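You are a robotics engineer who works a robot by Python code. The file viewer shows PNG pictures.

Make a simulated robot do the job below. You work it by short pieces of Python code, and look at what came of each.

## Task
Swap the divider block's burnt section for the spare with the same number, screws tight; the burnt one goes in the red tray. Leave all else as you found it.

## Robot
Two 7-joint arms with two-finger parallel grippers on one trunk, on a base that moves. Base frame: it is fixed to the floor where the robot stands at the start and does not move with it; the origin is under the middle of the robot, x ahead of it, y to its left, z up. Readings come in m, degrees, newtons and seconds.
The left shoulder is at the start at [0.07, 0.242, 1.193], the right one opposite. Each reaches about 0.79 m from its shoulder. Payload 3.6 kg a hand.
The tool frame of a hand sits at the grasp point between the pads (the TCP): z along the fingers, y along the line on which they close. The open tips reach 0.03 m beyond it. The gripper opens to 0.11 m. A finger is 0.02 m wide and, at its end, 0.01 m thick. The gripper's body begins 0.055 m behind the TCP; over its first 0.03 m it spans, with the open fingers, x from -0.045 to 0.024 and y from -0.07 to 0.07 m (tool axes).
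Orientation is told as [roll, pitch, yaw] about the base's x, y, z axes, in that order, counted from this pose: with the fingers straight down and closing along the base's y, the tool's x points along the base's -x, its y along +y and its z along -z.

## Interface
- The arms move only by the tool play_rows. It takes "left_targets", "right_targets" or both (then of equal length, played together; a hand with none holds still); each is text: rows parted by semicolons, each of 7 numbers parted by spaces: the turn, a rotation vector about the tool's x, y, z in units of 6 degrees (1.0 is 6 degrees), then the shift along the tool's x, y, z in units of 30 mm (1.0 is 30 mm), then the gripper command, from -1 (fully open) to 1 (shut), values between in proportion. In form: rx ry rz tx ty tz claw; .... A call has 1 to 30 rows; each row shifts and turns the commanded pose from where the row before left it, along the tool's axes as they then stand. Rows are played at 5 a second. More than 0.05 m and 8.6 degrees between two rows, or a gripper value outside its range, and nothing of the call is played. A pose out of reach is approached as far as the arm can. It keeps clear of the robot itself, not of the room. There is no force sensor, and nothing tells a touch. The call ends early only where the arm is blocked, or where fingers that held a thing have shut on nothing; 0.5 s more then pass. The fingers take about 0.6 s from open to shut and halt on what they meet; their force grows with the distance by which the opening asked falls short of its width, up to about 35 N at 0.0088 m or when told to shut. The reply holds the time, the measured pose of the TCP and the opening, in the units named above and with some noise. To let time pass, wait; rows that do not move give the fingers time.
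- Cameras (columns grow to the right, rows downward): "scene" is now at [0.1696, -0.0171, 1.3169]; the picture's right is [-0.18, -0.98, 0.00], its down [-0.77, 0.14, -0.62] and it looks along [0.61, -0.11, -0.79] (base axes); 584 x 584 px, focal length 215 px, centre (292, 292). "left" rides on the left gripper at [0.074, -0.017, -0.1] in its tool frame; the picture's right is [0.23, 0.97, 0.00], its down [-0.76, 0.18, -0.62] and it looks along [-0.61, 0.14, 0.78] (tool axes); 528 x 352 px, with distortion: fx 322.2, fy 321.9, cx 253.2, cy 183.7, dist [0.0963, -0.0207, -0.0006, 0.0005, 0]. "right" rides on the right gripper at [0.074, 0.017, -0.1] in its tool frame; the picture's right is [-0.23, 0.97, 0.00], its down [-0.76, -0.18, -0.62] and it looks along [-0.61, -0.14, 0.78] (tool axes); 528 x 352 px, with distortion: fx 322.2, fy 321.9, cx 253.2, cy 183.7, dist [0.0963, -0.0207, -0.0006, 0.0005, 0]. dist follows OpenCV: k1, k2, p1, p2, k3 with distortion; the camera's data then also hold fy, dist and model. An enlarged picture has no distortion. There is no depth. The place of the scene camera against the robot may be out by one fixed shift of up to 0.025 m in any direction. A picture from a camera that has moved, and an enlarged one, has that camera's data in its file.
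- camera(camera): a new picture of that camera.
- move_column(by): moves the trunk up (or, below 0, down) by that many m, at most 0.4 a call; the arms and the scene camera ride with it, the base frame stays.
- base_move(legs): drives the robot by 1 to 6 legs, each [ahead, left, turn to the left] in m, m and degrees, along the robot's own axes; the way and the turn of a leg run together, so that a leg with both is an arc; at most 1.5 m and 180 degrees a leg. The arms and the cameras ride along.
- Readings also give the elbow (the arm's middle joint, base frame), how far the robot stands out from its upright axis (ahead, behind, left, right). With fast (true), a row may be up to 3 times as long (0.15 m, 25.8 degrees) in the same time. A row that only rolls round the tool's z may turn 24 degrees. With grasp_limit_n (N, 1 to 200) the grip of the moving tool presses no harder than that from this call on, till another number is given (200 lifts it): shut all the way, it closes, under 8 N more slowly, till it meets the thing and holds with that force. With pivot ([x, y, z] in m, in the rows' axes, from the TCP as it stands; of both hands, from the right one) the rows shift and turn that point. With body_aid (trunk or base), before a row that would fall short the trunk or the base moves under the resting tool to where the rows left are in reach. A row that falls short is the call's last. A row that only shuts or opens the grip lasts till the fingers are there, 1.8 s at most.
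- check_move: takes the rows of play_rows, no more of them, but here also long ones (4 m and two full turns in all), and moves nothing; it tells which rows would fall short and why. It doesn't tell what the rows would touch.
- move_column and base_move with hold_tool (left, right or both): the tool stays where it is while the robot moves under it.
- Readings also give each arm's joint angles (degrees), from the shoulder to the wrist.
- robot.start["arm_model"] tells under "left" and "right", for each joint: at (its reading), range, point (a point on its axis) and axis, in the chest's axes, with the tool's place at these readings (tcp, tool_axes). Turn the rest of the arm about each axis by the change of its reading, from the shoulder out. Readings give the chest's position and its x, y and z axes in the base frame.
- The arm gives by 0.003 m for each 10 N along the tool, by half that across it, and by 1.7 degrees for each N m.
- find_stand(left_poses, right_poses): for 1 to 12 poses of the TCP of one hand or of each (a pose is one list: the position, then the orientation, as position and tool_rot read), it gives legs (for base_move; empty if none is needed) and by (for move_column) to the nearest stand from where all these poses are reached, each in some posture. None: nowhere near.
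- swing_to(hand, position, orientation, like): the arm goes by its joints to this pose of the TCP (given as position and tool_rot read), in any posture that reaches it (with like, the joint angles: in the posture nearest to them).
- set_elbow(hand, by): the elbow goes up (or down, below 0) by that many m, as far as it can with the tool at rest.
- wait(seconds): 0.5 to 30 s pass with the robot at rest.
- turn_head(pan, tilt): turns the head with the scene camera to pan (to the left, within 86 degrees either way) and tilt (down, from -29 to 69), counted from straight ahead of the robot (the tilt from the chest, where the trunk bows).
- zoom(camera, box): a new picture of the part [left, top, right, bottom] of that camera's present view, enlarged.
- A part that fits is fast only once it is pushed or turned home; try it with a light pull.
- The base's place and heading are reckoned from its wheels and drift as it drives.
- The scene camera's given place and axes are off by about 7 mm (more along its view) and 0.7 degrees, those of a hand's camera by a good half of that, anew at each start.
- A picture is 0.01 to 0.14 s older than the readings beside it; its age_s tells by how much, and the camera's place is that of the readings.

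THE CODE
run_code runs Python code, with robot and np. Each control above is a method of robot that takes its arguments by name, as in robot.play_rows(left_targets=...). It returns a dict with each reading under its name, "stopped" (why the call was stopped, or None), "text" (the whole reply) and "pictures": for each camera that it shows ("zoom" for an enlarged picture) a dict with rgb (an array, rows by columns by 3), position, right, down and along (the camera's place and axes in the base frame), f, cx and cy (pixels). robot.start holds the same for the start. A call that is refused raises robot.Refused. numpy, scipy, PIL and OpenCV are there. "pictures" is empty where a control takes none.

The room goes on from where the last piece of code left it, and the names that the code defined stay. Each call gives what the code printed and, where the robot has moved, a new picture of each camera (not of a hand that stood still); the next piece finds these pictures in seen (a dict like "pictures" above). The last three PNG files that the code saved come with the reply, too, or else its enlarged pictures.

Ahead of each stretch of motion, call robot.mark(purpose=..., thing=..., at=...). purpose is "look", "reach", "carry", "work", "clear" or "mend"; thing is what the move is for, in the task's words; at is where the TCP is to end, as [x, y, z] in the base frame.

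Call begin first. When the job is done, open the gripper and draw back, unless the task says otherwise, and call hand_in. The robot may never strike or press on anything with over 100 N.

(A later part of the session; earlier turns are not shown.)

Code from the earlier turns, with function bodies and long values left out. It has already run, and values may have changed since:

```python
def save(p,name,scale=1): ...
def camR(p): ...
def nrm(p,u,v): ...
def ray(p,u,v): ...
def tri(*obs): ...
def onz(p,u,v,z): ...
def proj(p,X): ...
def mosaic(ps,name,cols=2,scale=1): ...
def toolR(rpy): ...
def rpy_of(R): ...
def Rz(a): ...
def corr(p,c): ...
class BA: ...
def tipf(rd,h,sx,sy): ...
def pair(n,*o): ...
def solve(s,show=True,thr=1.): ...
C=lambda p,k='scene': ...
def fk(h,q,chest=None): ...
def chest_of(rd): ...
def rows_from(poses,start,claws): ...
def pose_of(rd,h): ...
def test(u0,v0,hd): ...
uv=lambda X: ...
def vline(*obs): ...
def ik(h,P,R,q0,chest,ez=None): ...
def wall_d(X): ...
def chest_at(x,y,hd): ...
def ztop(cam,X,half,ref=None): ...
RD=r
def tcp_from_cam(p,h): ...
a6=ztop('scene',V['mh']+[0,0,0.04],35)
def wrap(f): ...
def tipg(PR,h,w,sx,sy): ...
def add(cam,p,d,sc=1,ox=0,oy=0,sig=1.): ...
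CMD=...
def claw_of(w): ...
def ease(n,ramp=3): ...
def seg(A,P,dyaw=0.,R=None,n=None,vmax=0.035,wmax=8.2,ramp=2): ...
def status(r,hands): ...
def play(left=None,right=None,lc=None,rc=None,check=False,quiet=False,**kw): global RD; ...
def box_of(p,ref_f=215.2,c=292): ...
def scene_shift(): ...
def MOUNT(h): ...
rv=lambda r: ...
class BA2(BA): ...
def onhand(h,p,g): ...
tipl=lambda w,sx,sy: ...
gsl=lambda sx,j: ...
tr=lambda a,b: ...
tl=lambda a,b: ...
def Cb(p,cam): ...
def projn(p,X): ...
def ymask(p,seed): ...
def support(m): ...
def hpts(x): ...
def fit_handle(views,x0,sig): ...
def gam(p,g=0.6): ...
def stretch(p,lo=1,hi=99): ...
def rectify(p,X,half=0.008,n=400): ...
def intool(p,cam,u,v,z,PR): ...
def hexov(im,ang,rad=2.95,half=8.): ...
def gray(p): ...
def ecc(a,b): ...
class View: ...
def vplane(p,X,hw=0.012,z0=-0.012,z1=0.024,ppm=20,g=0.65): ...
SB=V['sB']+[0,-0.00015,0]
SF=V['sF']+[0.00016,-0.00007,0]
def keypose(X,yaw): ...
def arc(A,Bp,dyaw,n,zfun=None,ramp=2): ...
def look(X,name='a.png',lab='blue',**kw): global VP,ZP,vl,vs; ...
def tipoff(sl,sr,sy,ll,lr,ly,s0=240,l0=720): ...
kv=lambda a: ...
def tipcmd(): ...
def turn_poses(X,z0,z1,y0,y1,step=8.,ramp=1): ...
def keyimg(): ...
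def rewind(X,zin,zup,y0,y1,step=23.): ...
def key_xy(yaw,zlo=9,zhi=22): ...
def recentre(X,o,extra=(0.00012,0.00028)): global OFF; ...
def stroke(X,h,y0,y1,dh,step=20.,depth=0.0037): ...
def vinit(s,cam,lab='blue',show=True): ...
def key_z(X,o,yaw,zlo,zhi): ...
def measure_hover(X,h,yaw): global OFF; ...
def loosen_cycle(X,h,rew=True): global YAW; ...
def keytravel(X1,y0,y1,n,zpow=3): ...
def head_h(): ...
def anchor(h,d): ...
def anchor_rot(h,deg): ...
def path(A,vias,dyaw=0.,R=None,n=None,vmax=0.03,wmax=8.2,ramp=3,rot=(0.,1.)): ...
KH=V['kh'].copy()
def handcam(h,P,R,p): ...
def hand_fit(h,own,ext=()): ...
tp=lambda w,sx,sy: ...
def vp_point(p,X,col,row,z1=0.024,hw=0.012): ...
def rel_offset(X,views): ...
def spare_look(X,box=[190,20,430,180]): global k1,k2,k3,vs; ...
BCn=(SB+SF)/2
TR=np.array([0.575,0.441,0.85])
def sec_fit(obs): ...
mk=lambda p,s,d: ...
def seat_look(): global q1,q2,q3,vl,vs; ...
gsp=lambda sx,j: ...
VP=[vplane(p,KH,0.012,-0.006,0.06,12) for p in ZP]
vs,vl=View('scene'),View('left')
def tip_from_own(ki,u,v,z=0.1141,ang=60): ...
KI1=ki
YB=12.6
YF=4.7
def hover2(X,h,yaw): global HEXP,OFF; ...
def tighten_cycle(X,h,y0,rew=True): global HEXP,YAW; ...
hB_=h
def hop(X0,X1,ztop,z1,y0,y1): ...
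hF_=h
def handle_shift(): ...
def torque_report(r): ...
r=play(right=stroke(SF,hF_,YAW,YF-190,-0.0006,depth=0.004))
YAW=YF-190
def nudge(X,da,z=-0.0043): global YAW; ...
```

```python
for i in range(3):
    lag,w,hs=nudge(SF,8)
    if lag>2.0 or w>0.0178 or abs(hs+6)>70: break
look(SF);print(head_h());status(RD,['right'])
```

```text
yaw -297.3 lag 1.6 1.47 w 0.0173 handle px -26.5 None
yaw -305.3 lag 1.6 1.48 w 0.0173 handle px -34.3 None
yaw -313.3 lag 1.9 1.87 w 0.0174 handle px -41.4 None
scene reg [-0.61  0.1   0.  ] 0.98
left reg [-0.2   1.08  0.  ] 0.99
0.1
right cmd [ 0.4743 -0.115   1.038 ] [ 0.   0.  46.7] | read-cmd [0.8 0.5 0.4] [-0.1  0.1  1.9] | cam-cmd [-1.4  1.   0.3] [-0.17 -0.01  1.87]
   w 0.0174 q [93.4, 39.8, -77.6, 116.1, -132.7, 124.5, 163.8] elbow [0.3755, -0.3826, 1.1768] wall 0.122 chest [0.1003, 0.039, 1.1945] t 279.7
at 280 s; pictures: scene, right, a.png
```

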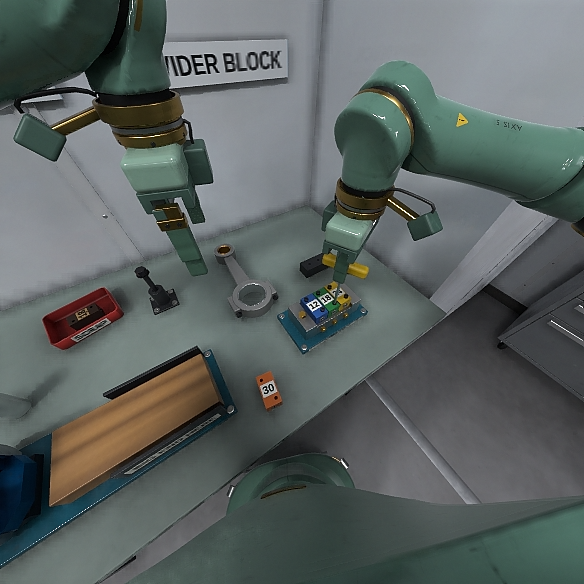

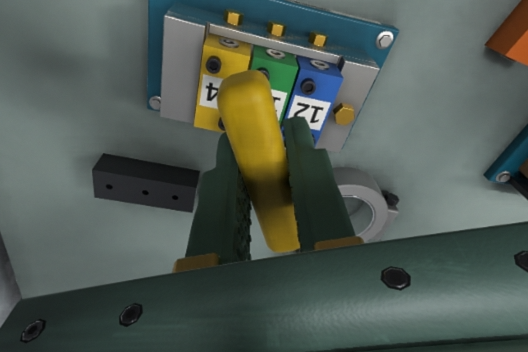

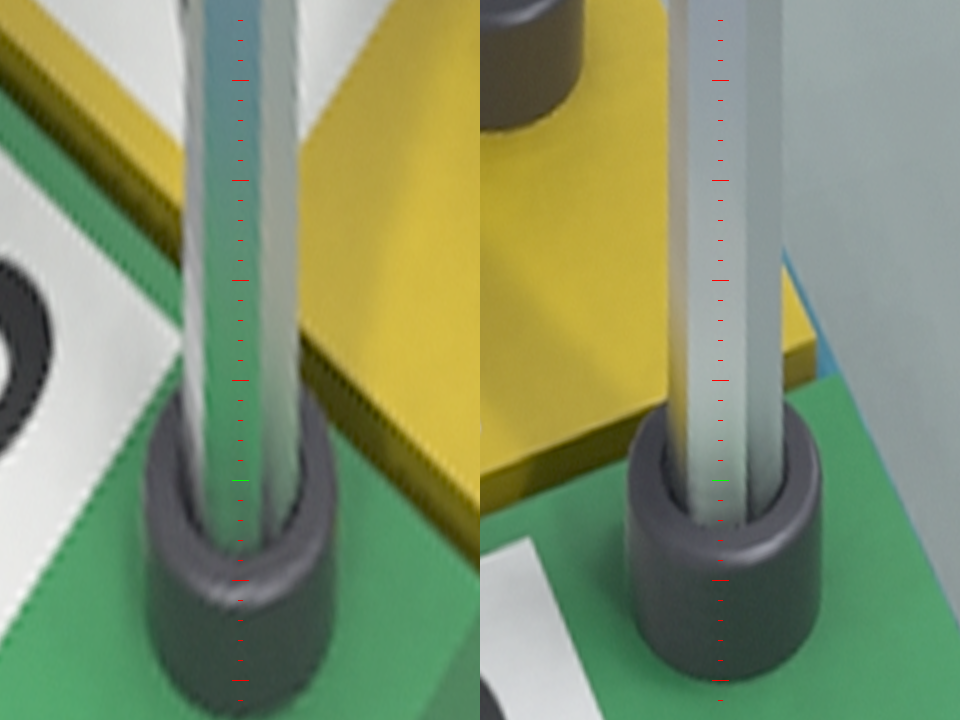

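```python
robot.mark(purpose='work',thing='back screw of the new section',at=list(keypose(SB+[0,0,-0.003],YB)[0]))
y1=YAW+3.2
ps=[keypose(SF+[0,0,-0.004],y1)]+hop(SF,SB,0.007,0.0045,y1,YB+0.7)
r=play(right=ps,fast=True);YAW=YB+0.7
BIAS=np.array([0.03,0.1]);HROW=566
hover2(SB,hB_,YAW)
mosaic([hexov(gam(rectify(v.zoom(SF,0.015),SF,n=480),0.5),50.) for v in (vs,vl)],'b.png')
print(handle_shift()[0])
```

```text
right cmd [ 0.5048 -0.0879  1.0468] [ 0.   0.  13.3] | read-cmd [-0.6  1.3 -2.8] [ 0.1 -0.1  0.5] | cam-cmd [-0.4  2.5 -1.1] [0.1  0.09 0.51]
   w 0.0171 q [119.6, 31.7, -109.1, 106.8, -102.2, 93.3, -151.5] elbow [0.3835, -0.3436, 1.2858] wall 0.123 chest [0.1001, 0.0387, 1.1945] t 284.1
scene reg [-0.38  0.1   0.  ] 0.99
left reg [0.11 1.18 0.  ] 0.98
hover [-0.43  0.28  3.35] head 0.9
-6.1
at 284 s; pictures: scene, right, a.png, b.png
```

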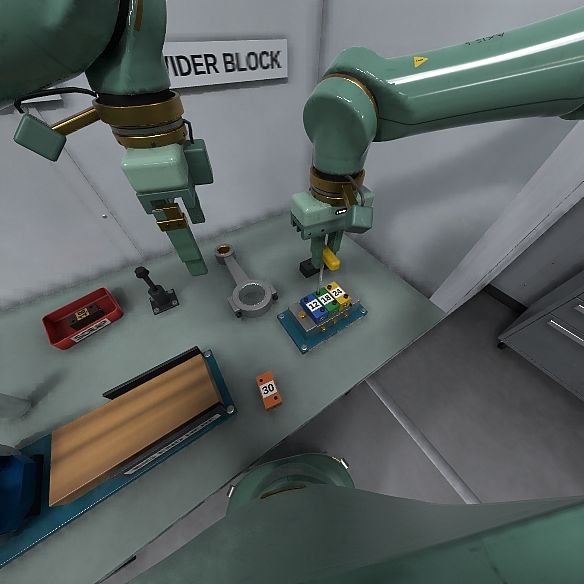

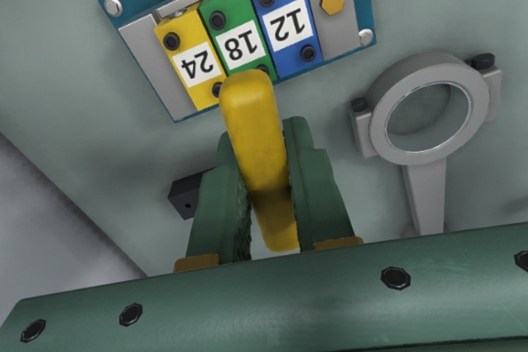

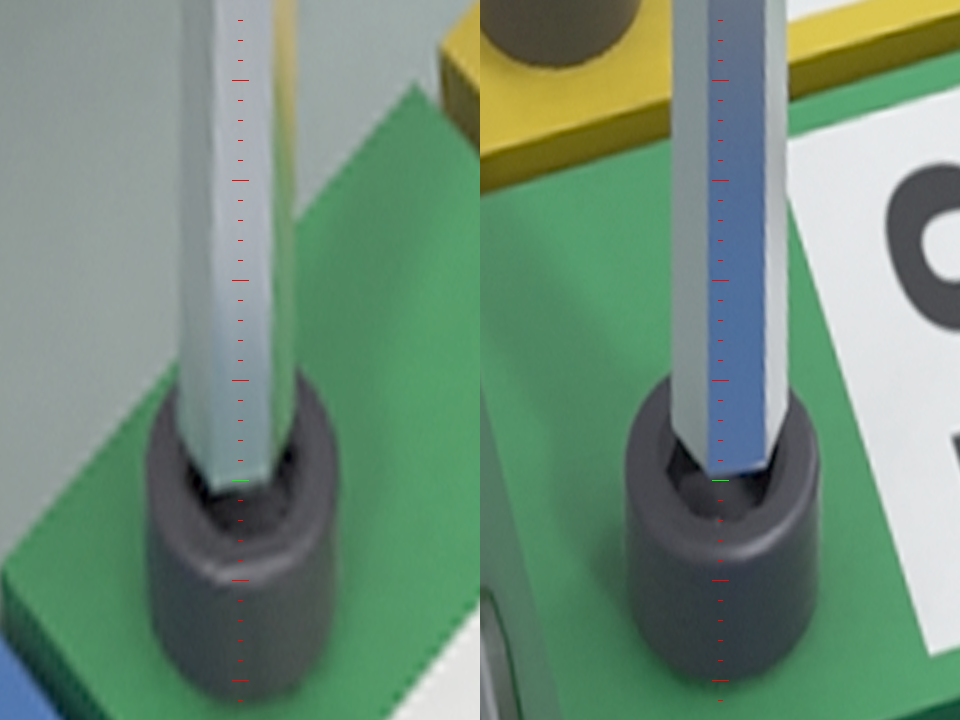

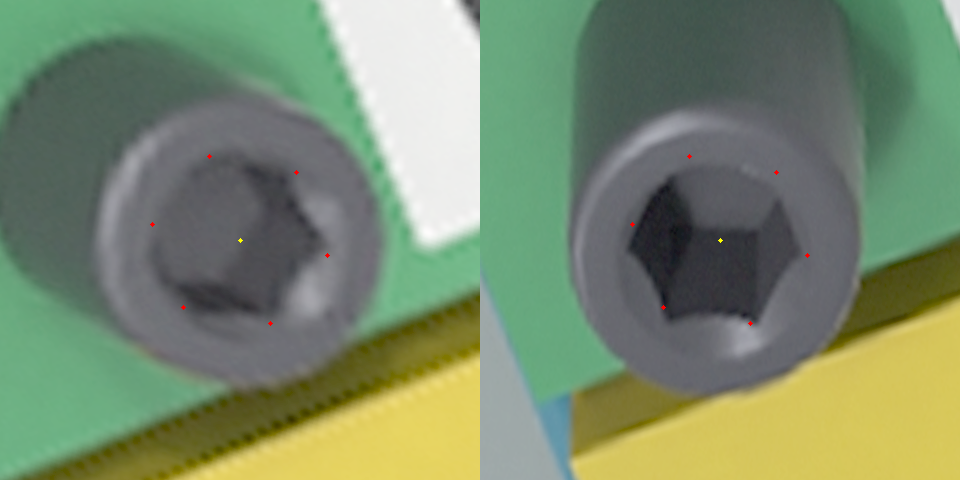

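```python
anchor_rot('right',[0,0,0.3])
ps=stroke(SB,hB_,YAW+0.3,-214,-0.0006,depth=0.004)[:-1]
ps+=[keypose(SB+[0,0,-0.0043],y) for y in np.arange(-218,-261,-7.)]
r=play(right=ps);YAW=-260.
torque_report(r);look(SB);print(head_h())
mosaic([gam(rectify(v.zoom(SB,0.012),SB,0.007,n=560),0.45) for v in (vs,vl)],'b.png')
```

```text
right cmd [ 0.5047 -0.0863  1.038 ] [  0.   0. 100.] | read-cmd [0.5 0.7 0.1] [-0.   0.1  0.6] | cam-cmd [-0.   0.7  1.4] [-0.13 -0.06  0.68]
   w 0.0171 q [99.3, 33.4, -85.0, 106.9, -126.7, 117.1, 113.5] elbow [0.3944, -0.352, 1.2024] wall 0.110 chest [0.0999, 0.0387, 1.1945] t 289.5
yaw -260.0 lag 0.6 0.68 w 0.0171 handle px -5.5 None
scene reg [-0.61  0.07  0.  ] 0.99
left reg [-0.13  1.06  0.  ] 0.99
0.15
at 289 s; pictures: scene, right, a.png, b.png
```

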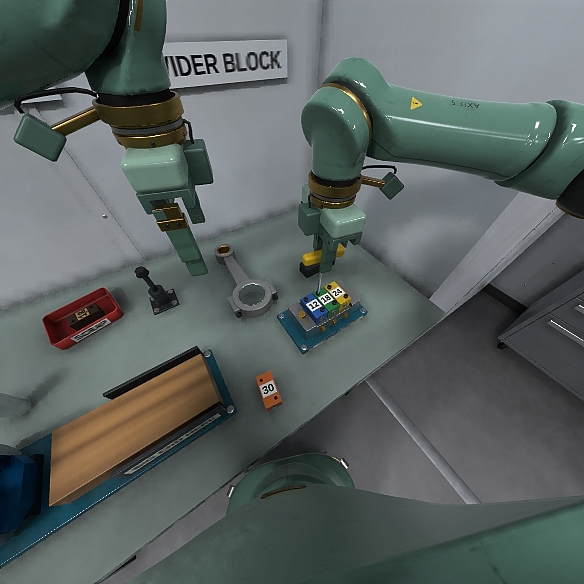

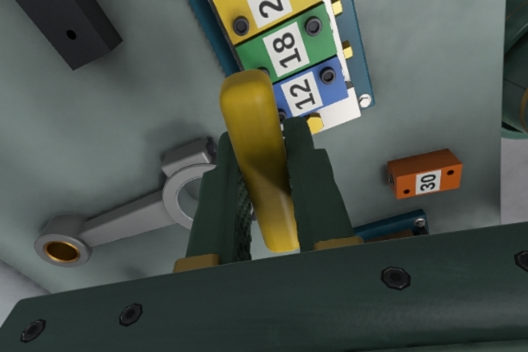

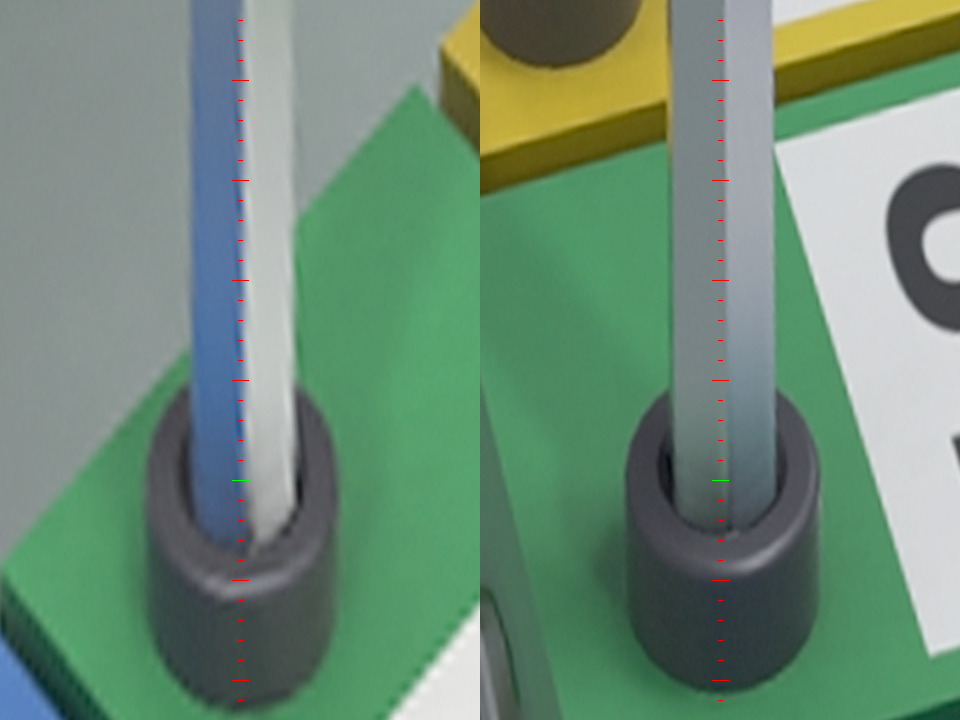

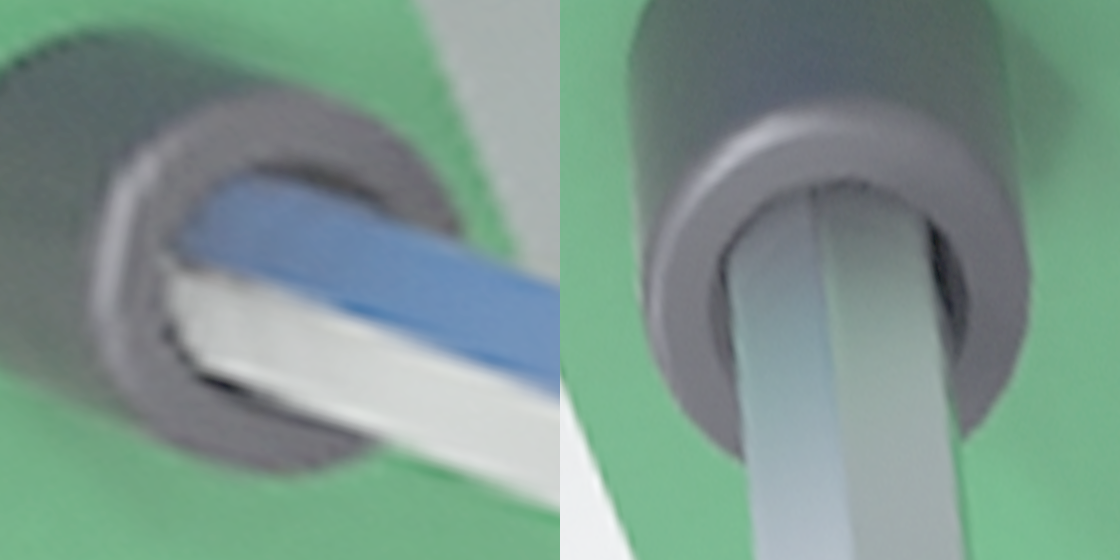

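```python
r=play(right=[keypose(SB+[0,0,-0.0043],y) for y in np.arange(-265,-301,-5.)],quiet=True);YAW=-300.
lag,w,hs=torque_report(r)
while lag<1.85 and w<0.0176 and YAW>-313:
    lag,w,hs=nudge(SB,7)
look(SB);print(head_h());status(RD,['right'])
```

```text
yaw -300.0 lag 1.4 1.32 w 0.0175 handle px -33.8 None
yaw -307.0 lag 1.9 1.91 w 0.0176 handle px -38.7 None
scene reg [-0.49  0.09  0.  ] 0.98
left reg [-0.59 -0.89  0.  ] 0.99
0.0
right cmd [ 0.5051 -0.0871  1.038 ] [ 0.  0. 53.] | read-cmd [0.4 1.  0.1] [-0.2  0.1  1.9] | cam-cmd [-0.1  0.9  0.5] [-0.15 -0.02  1.91]
   w 0.0176 q [94.3, 33.0, -78.8, 106.9, -133.7, 124.1, 155.2] elbow [0.396, -0.3506, 1.1786] wall 0.109 chest [0.0999, 0.0391, 1.1945] t 292.1
at 292 s; pictures: scene, right, a.png
```

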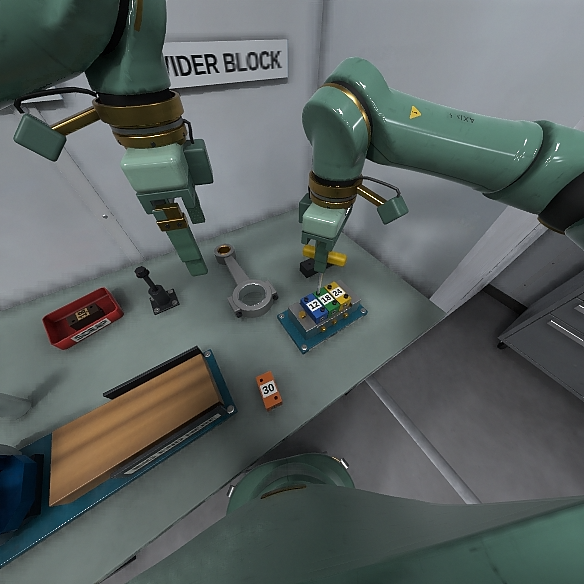

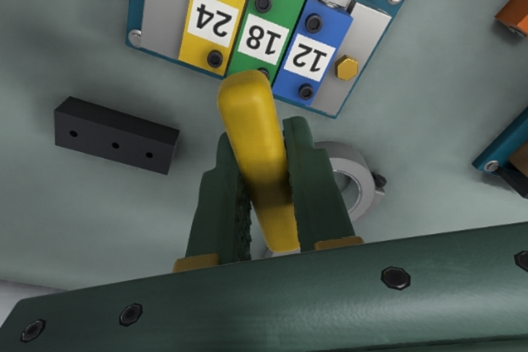

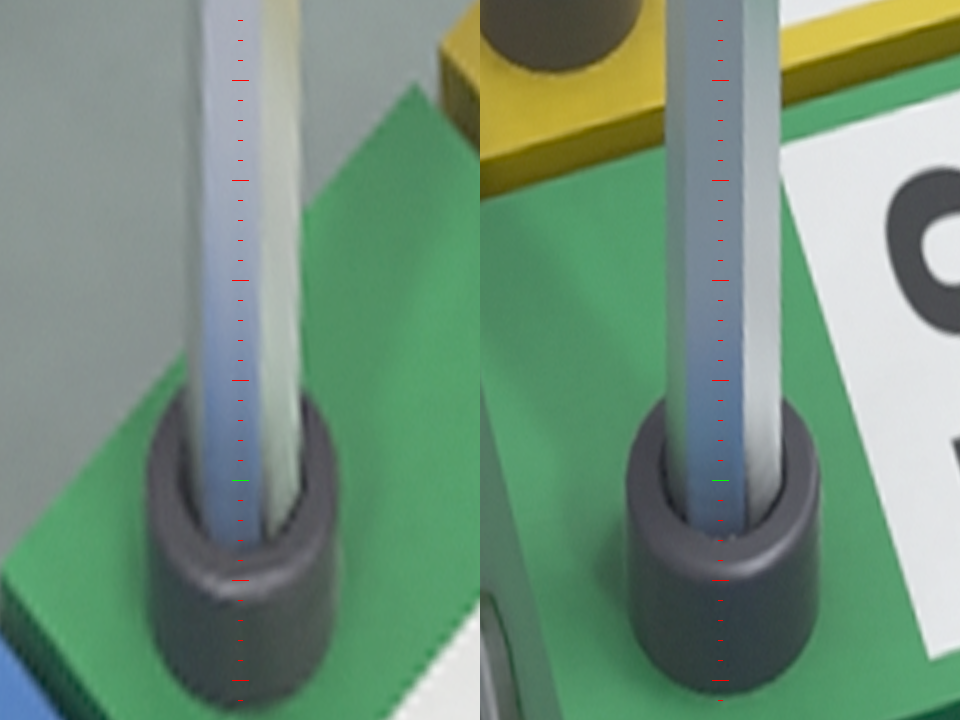

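```python
robot.mark(purpose='carry',thing='hex key, back to its rack',at=[KH[0],KH[1],0.9705])
y1=YAW+3.2
ps=[keypose(SB+[0,0,z],y1) for z in (-0.004,-0.0015,0.003,0.009)]
T=keypose(KH+[0,0,0.005],-187.8);P0=ps[-1][0]
ps+=path(ps[-1],[P0+[0.015,-0.007,0.011],P0+[0.085,-0.04,0.008],T[0]+[-0.008,0.004,0.02],T[0]],-187.8-y1,T[1]);ps.append(ps[-1])
play(right=ps,check=True)
r=play(right=ps);YAW=-187.8
look(KH);mosaic([stretch(v) for v in VP],'a.png')
mosaic([hexov(gam(rectify(v.zoom(X,0.015),X,n=480),0.5),0.) for X in (SB,SF) for v in (vs,vl)],'b.png')
```

```text
23 every row is in reach
right cmd [ 0.6649 -0.1627  0.9998] [  0.    0.  172.2] | read-cmd [ 0.3  0.2 -1.4] [-0.3  0.1  0.1] | cam-cmd [-0.7  0.1 -2.2] [-0.11  0.07  0.02]
   w 0.0173 q [102.0, 24.2, -99.1, 60.6, -115.5, 103.3, 11.2] elbow [0.4153, -0.302, 1.2093] wall 0.122 chest [0.1001, 0.0386, 1.1945] t 296.8
scene reg [-0.37  0.2   0.  ] 0.99
left reg [-1.85  1.19  0.  ] 0.99
at 297 s; pictures: scene, right, a.png, b.png
```

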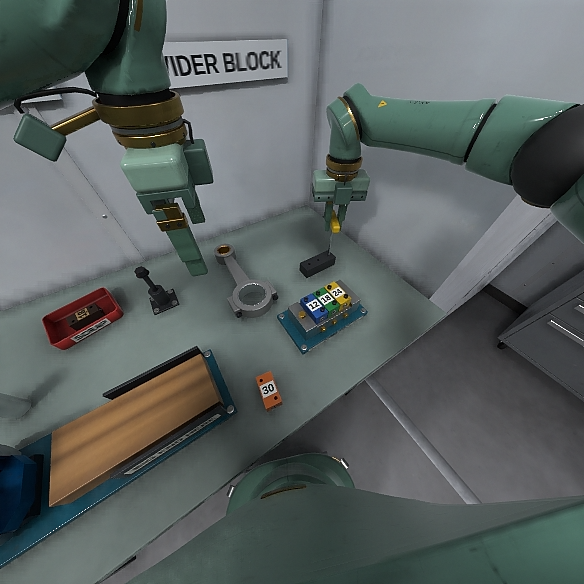

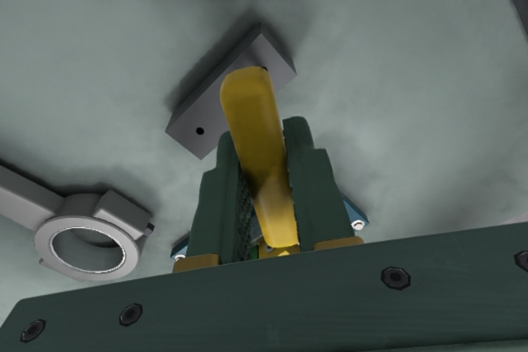

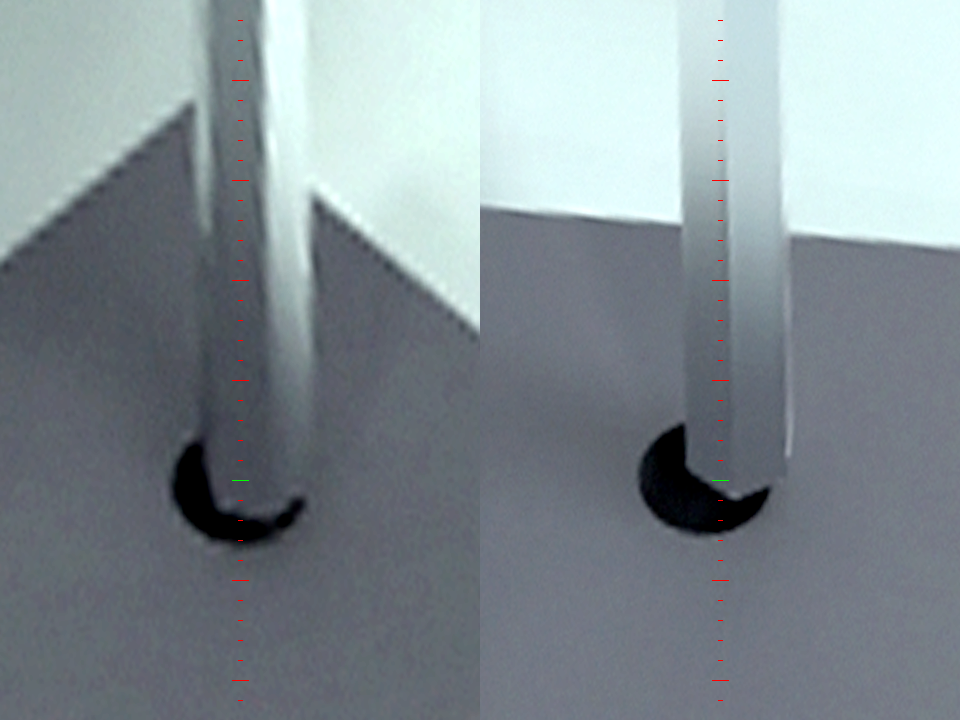

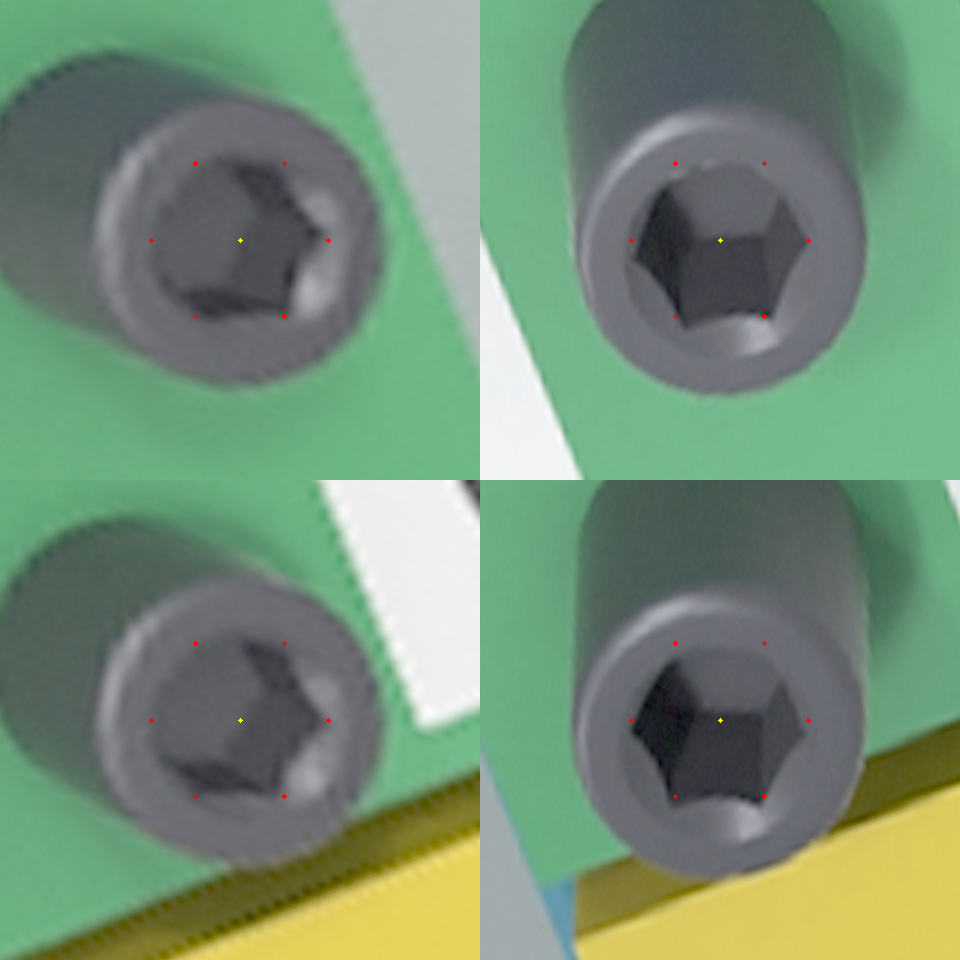

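```python
LX=KH;o=tipoff(201,318,466-6,686,793,447+2,238,705.5)
P,R=CMD['right']
r=play(right=[(P-0.8*o*[1,1,0]+[0,0,0.0002],R)]);look(KH);mosaic([stretch(v) for v in VP],'a.png')
```

```text
tip off [-1.69 -0.45] h [2.2 1.9]
right cmd [ 0.6663 -0.1623  1.    ] [  0.    0.  172.2] | read-cmd [ 0.   0.8 -0.5] [-0.3  0.1  0. ] | cam-cmd [-0.9  0.7  0.2] [-0.1   0.14 -0.09]
   w 0.0173 q [102.0, 23.9, -99.1, 60.1, -115.5, 103.3, 11.1] elbow [0.4132, -0.3042, 1.2093] wall 0.122 chest [0.1002, 0.0387, 1.1945] t 297.4
scene reg [-0.44  0.13  0.  ] 0.99
left reg [-1.8   1.05  0.  ] 0.99
at 297 s; pictures: scene, a.png
```

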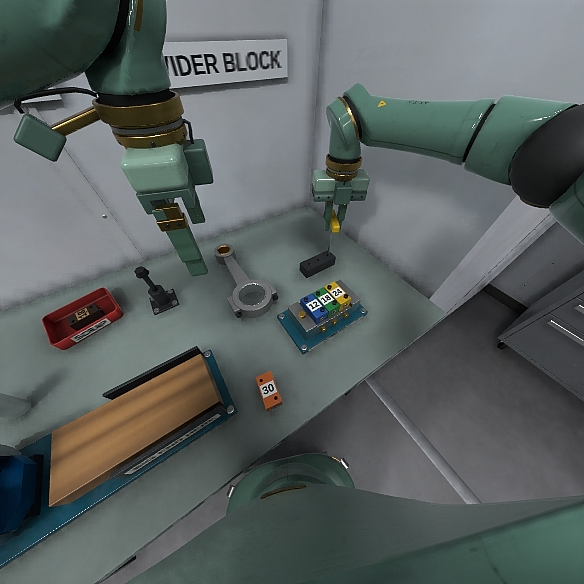

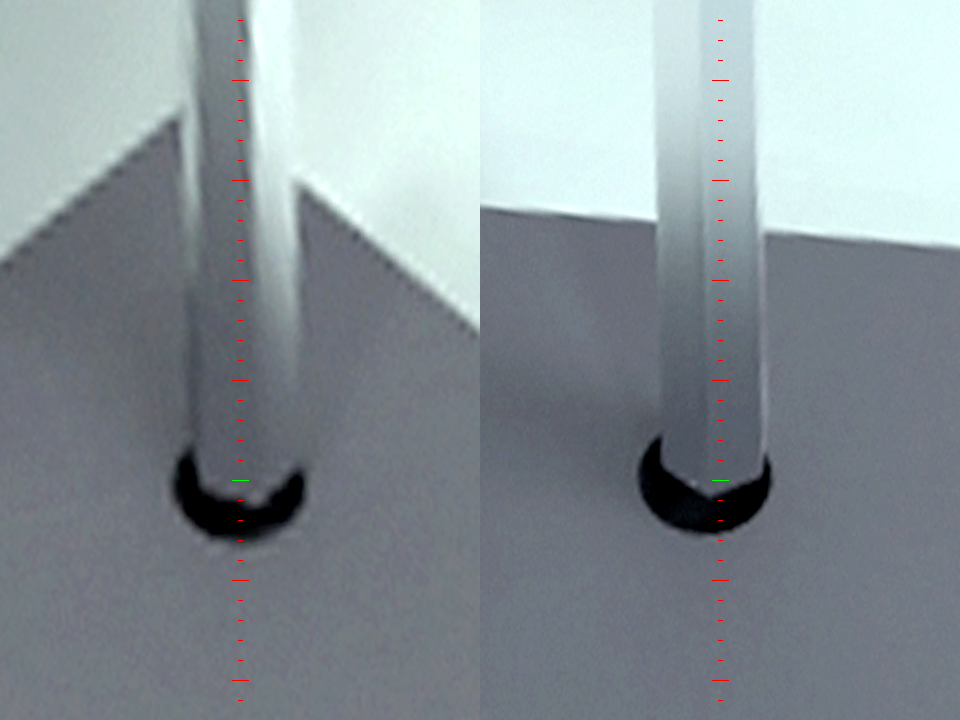

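```python
P,R=CMD['right']
r=play(right=[(P+[0.0003*(1 if d<0.008 else 0),0,-d],R) for d in (0.001,0.003,0.007,0.013,0.019,0.0235,0.0258)])
look(KH);mosaic([stretch(v) for v in VP],'a.png');print(handle_shift()[0])
```

```text
right cmd [ 0.6663 -0.1623  0.9742] [  0.    0.  172.2] | read-cmd [-0.1  0.9 -0.6] [-0.3  0.   0. ] | cam-cmd [-0.6 -0.2 -0.3] [-0.26  0.02 -0.  ]
   w 0.0173 q [99.3, 23.7, -98.9, 59.6, -115.9, 100.5, 12.3] elbow [0.4174, -0.3029, 1.1931] wall 0.120 chest [0.1002, 0.0388, 1.1945] t 299.2
scene reg [-0.45 -0.02  0.  ] 0.99
left reg [-1.9  0.9  0. ] 0.98
9.5
at 299 s; pictures: scene, right, a.png
```

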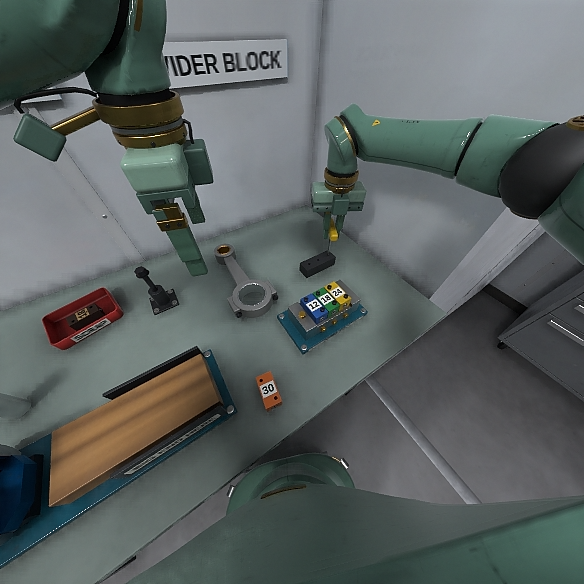

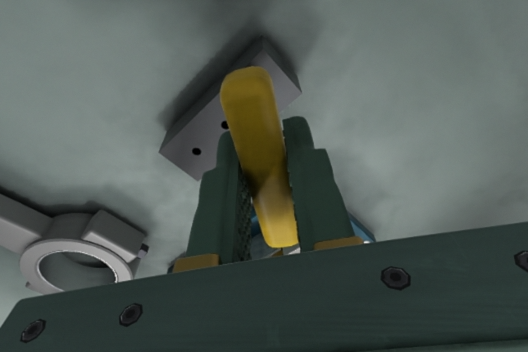

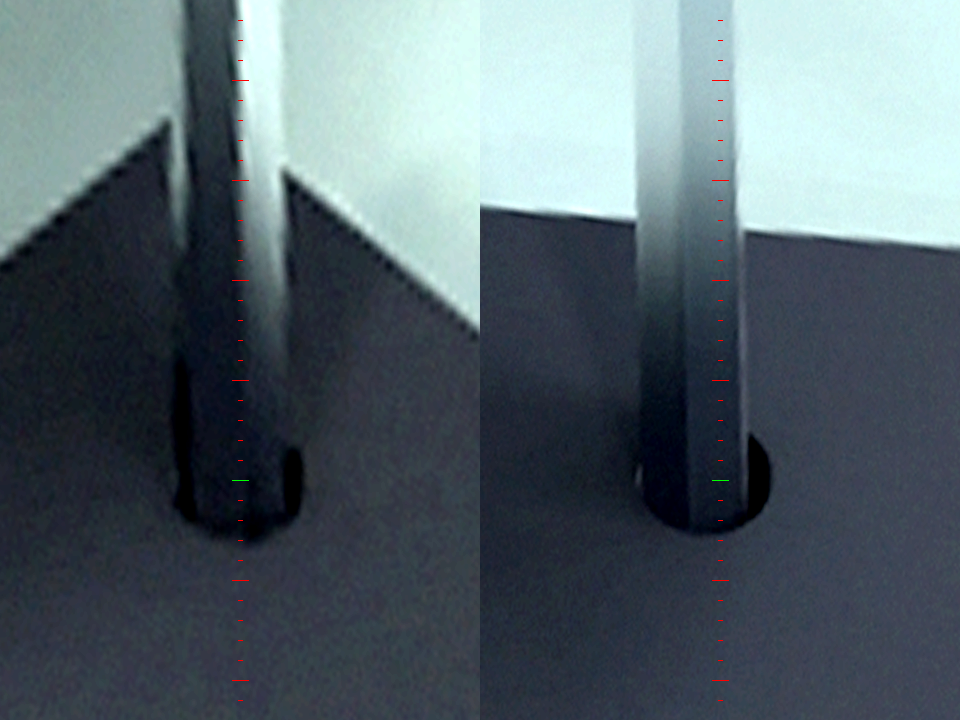

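```python
P,R=CMD['right'];End=[0.54,-0.185,1.12]
robot.mark(purpose='clear',thing='hex key',at=End)
ps=[(P,R),(P,R)]+path((P,R),[P+[0,0,0.045],P+[-0.02,-0.003,0.09],End],ramp=3,vmax=0.028)
r=play(right=ps,rc=[claw_of(0.028)]+[claw_of(0.045)]*4+list(np.linspace(claw_of(0.05),-1,len(ps)-5)))
vs,vl=View('scene'),View('left')
t1=vs.zoom(BCn+[0,0,-0.02],0.075);save(t1,'a.png',1.5)
t2=vl.zoom(BCn+[0,0,-0.005],0.042);save(t2,'b.png',2)
t3=robot.zoom(camera='scene',box=box_of(a6))['pictures']['zoom'];t4=ztop('scene',TR+[0,0,0.02],55);mosaic([a6,t3,t4],'c.png',3,0.8)
```

```text
right cmd [ 0.54  -0.185  1.12 ] [  0.    0.  172.2] | read-cmd [-1.4  0.2 -0.5] [ 0.   0.1 -0.1] | cam-cmd [-1.6 -0.6 -0.2] [ 0.07  0.11 -0.03]
   w 0.11 q [118.7, 44.1, -97.0, 98.5, -113.5, 117.0, 22.7] elbow [0.3479, -0.401, 1.2734] wall 0.149 chest [0.1, 0.0387, 1.1945] t 302.8
scene reg [-0.44  0.04  0.  ] 0.99
left reg [-1.96  0.89  0.  ] 0.98
at 303 s; pictures: scene, right, a.png, b.png, c.png
```

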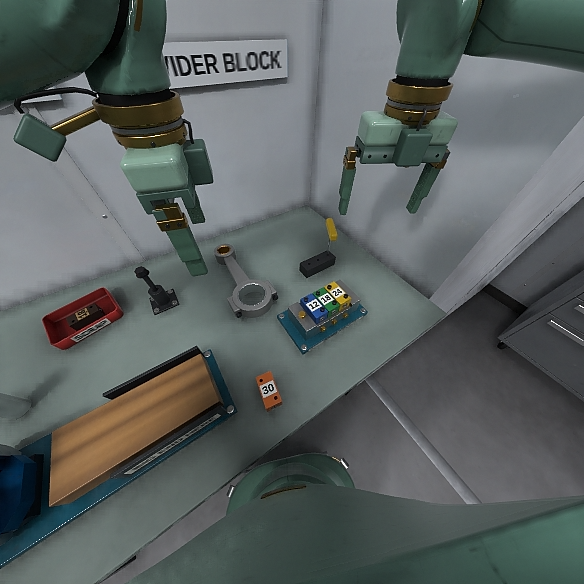

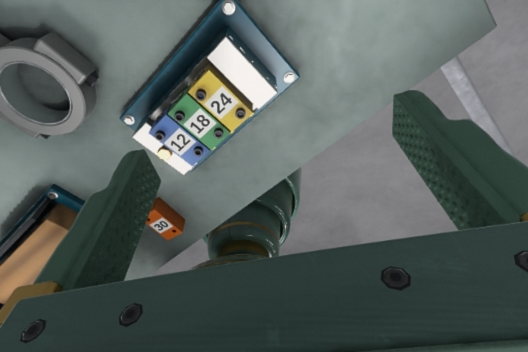

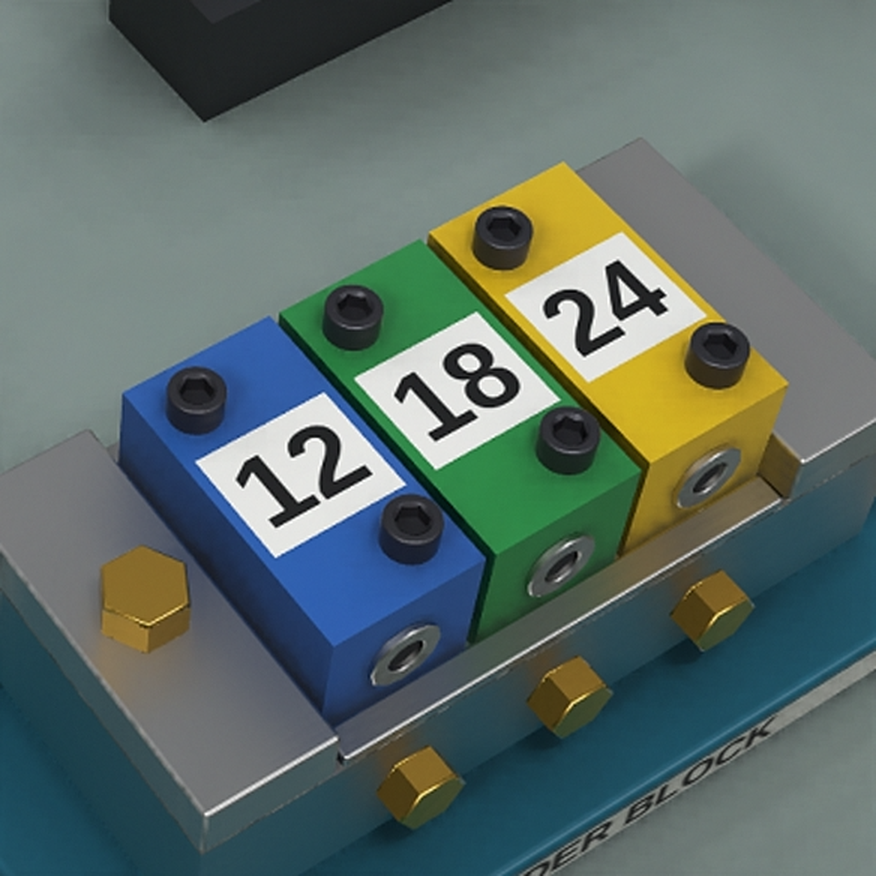

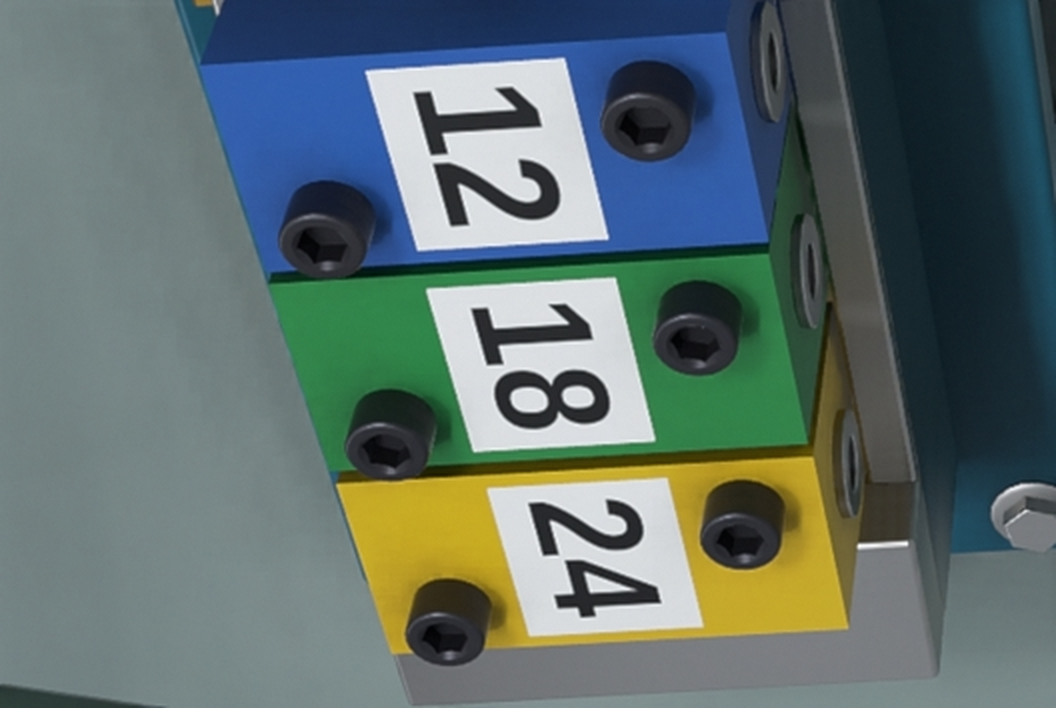

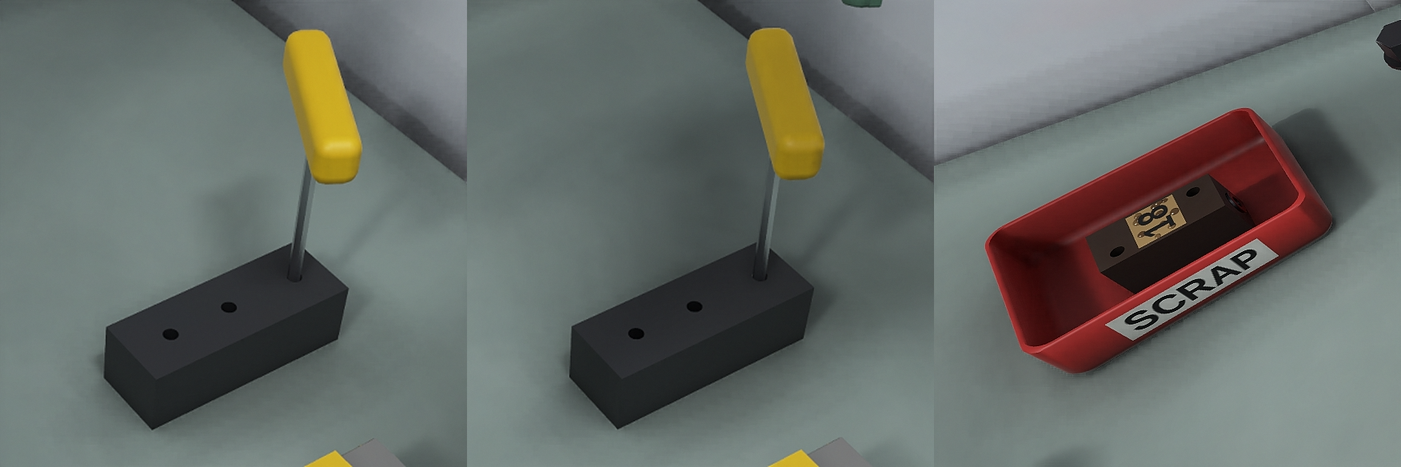

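Request:
hand_in()

```text
Handed in.
```

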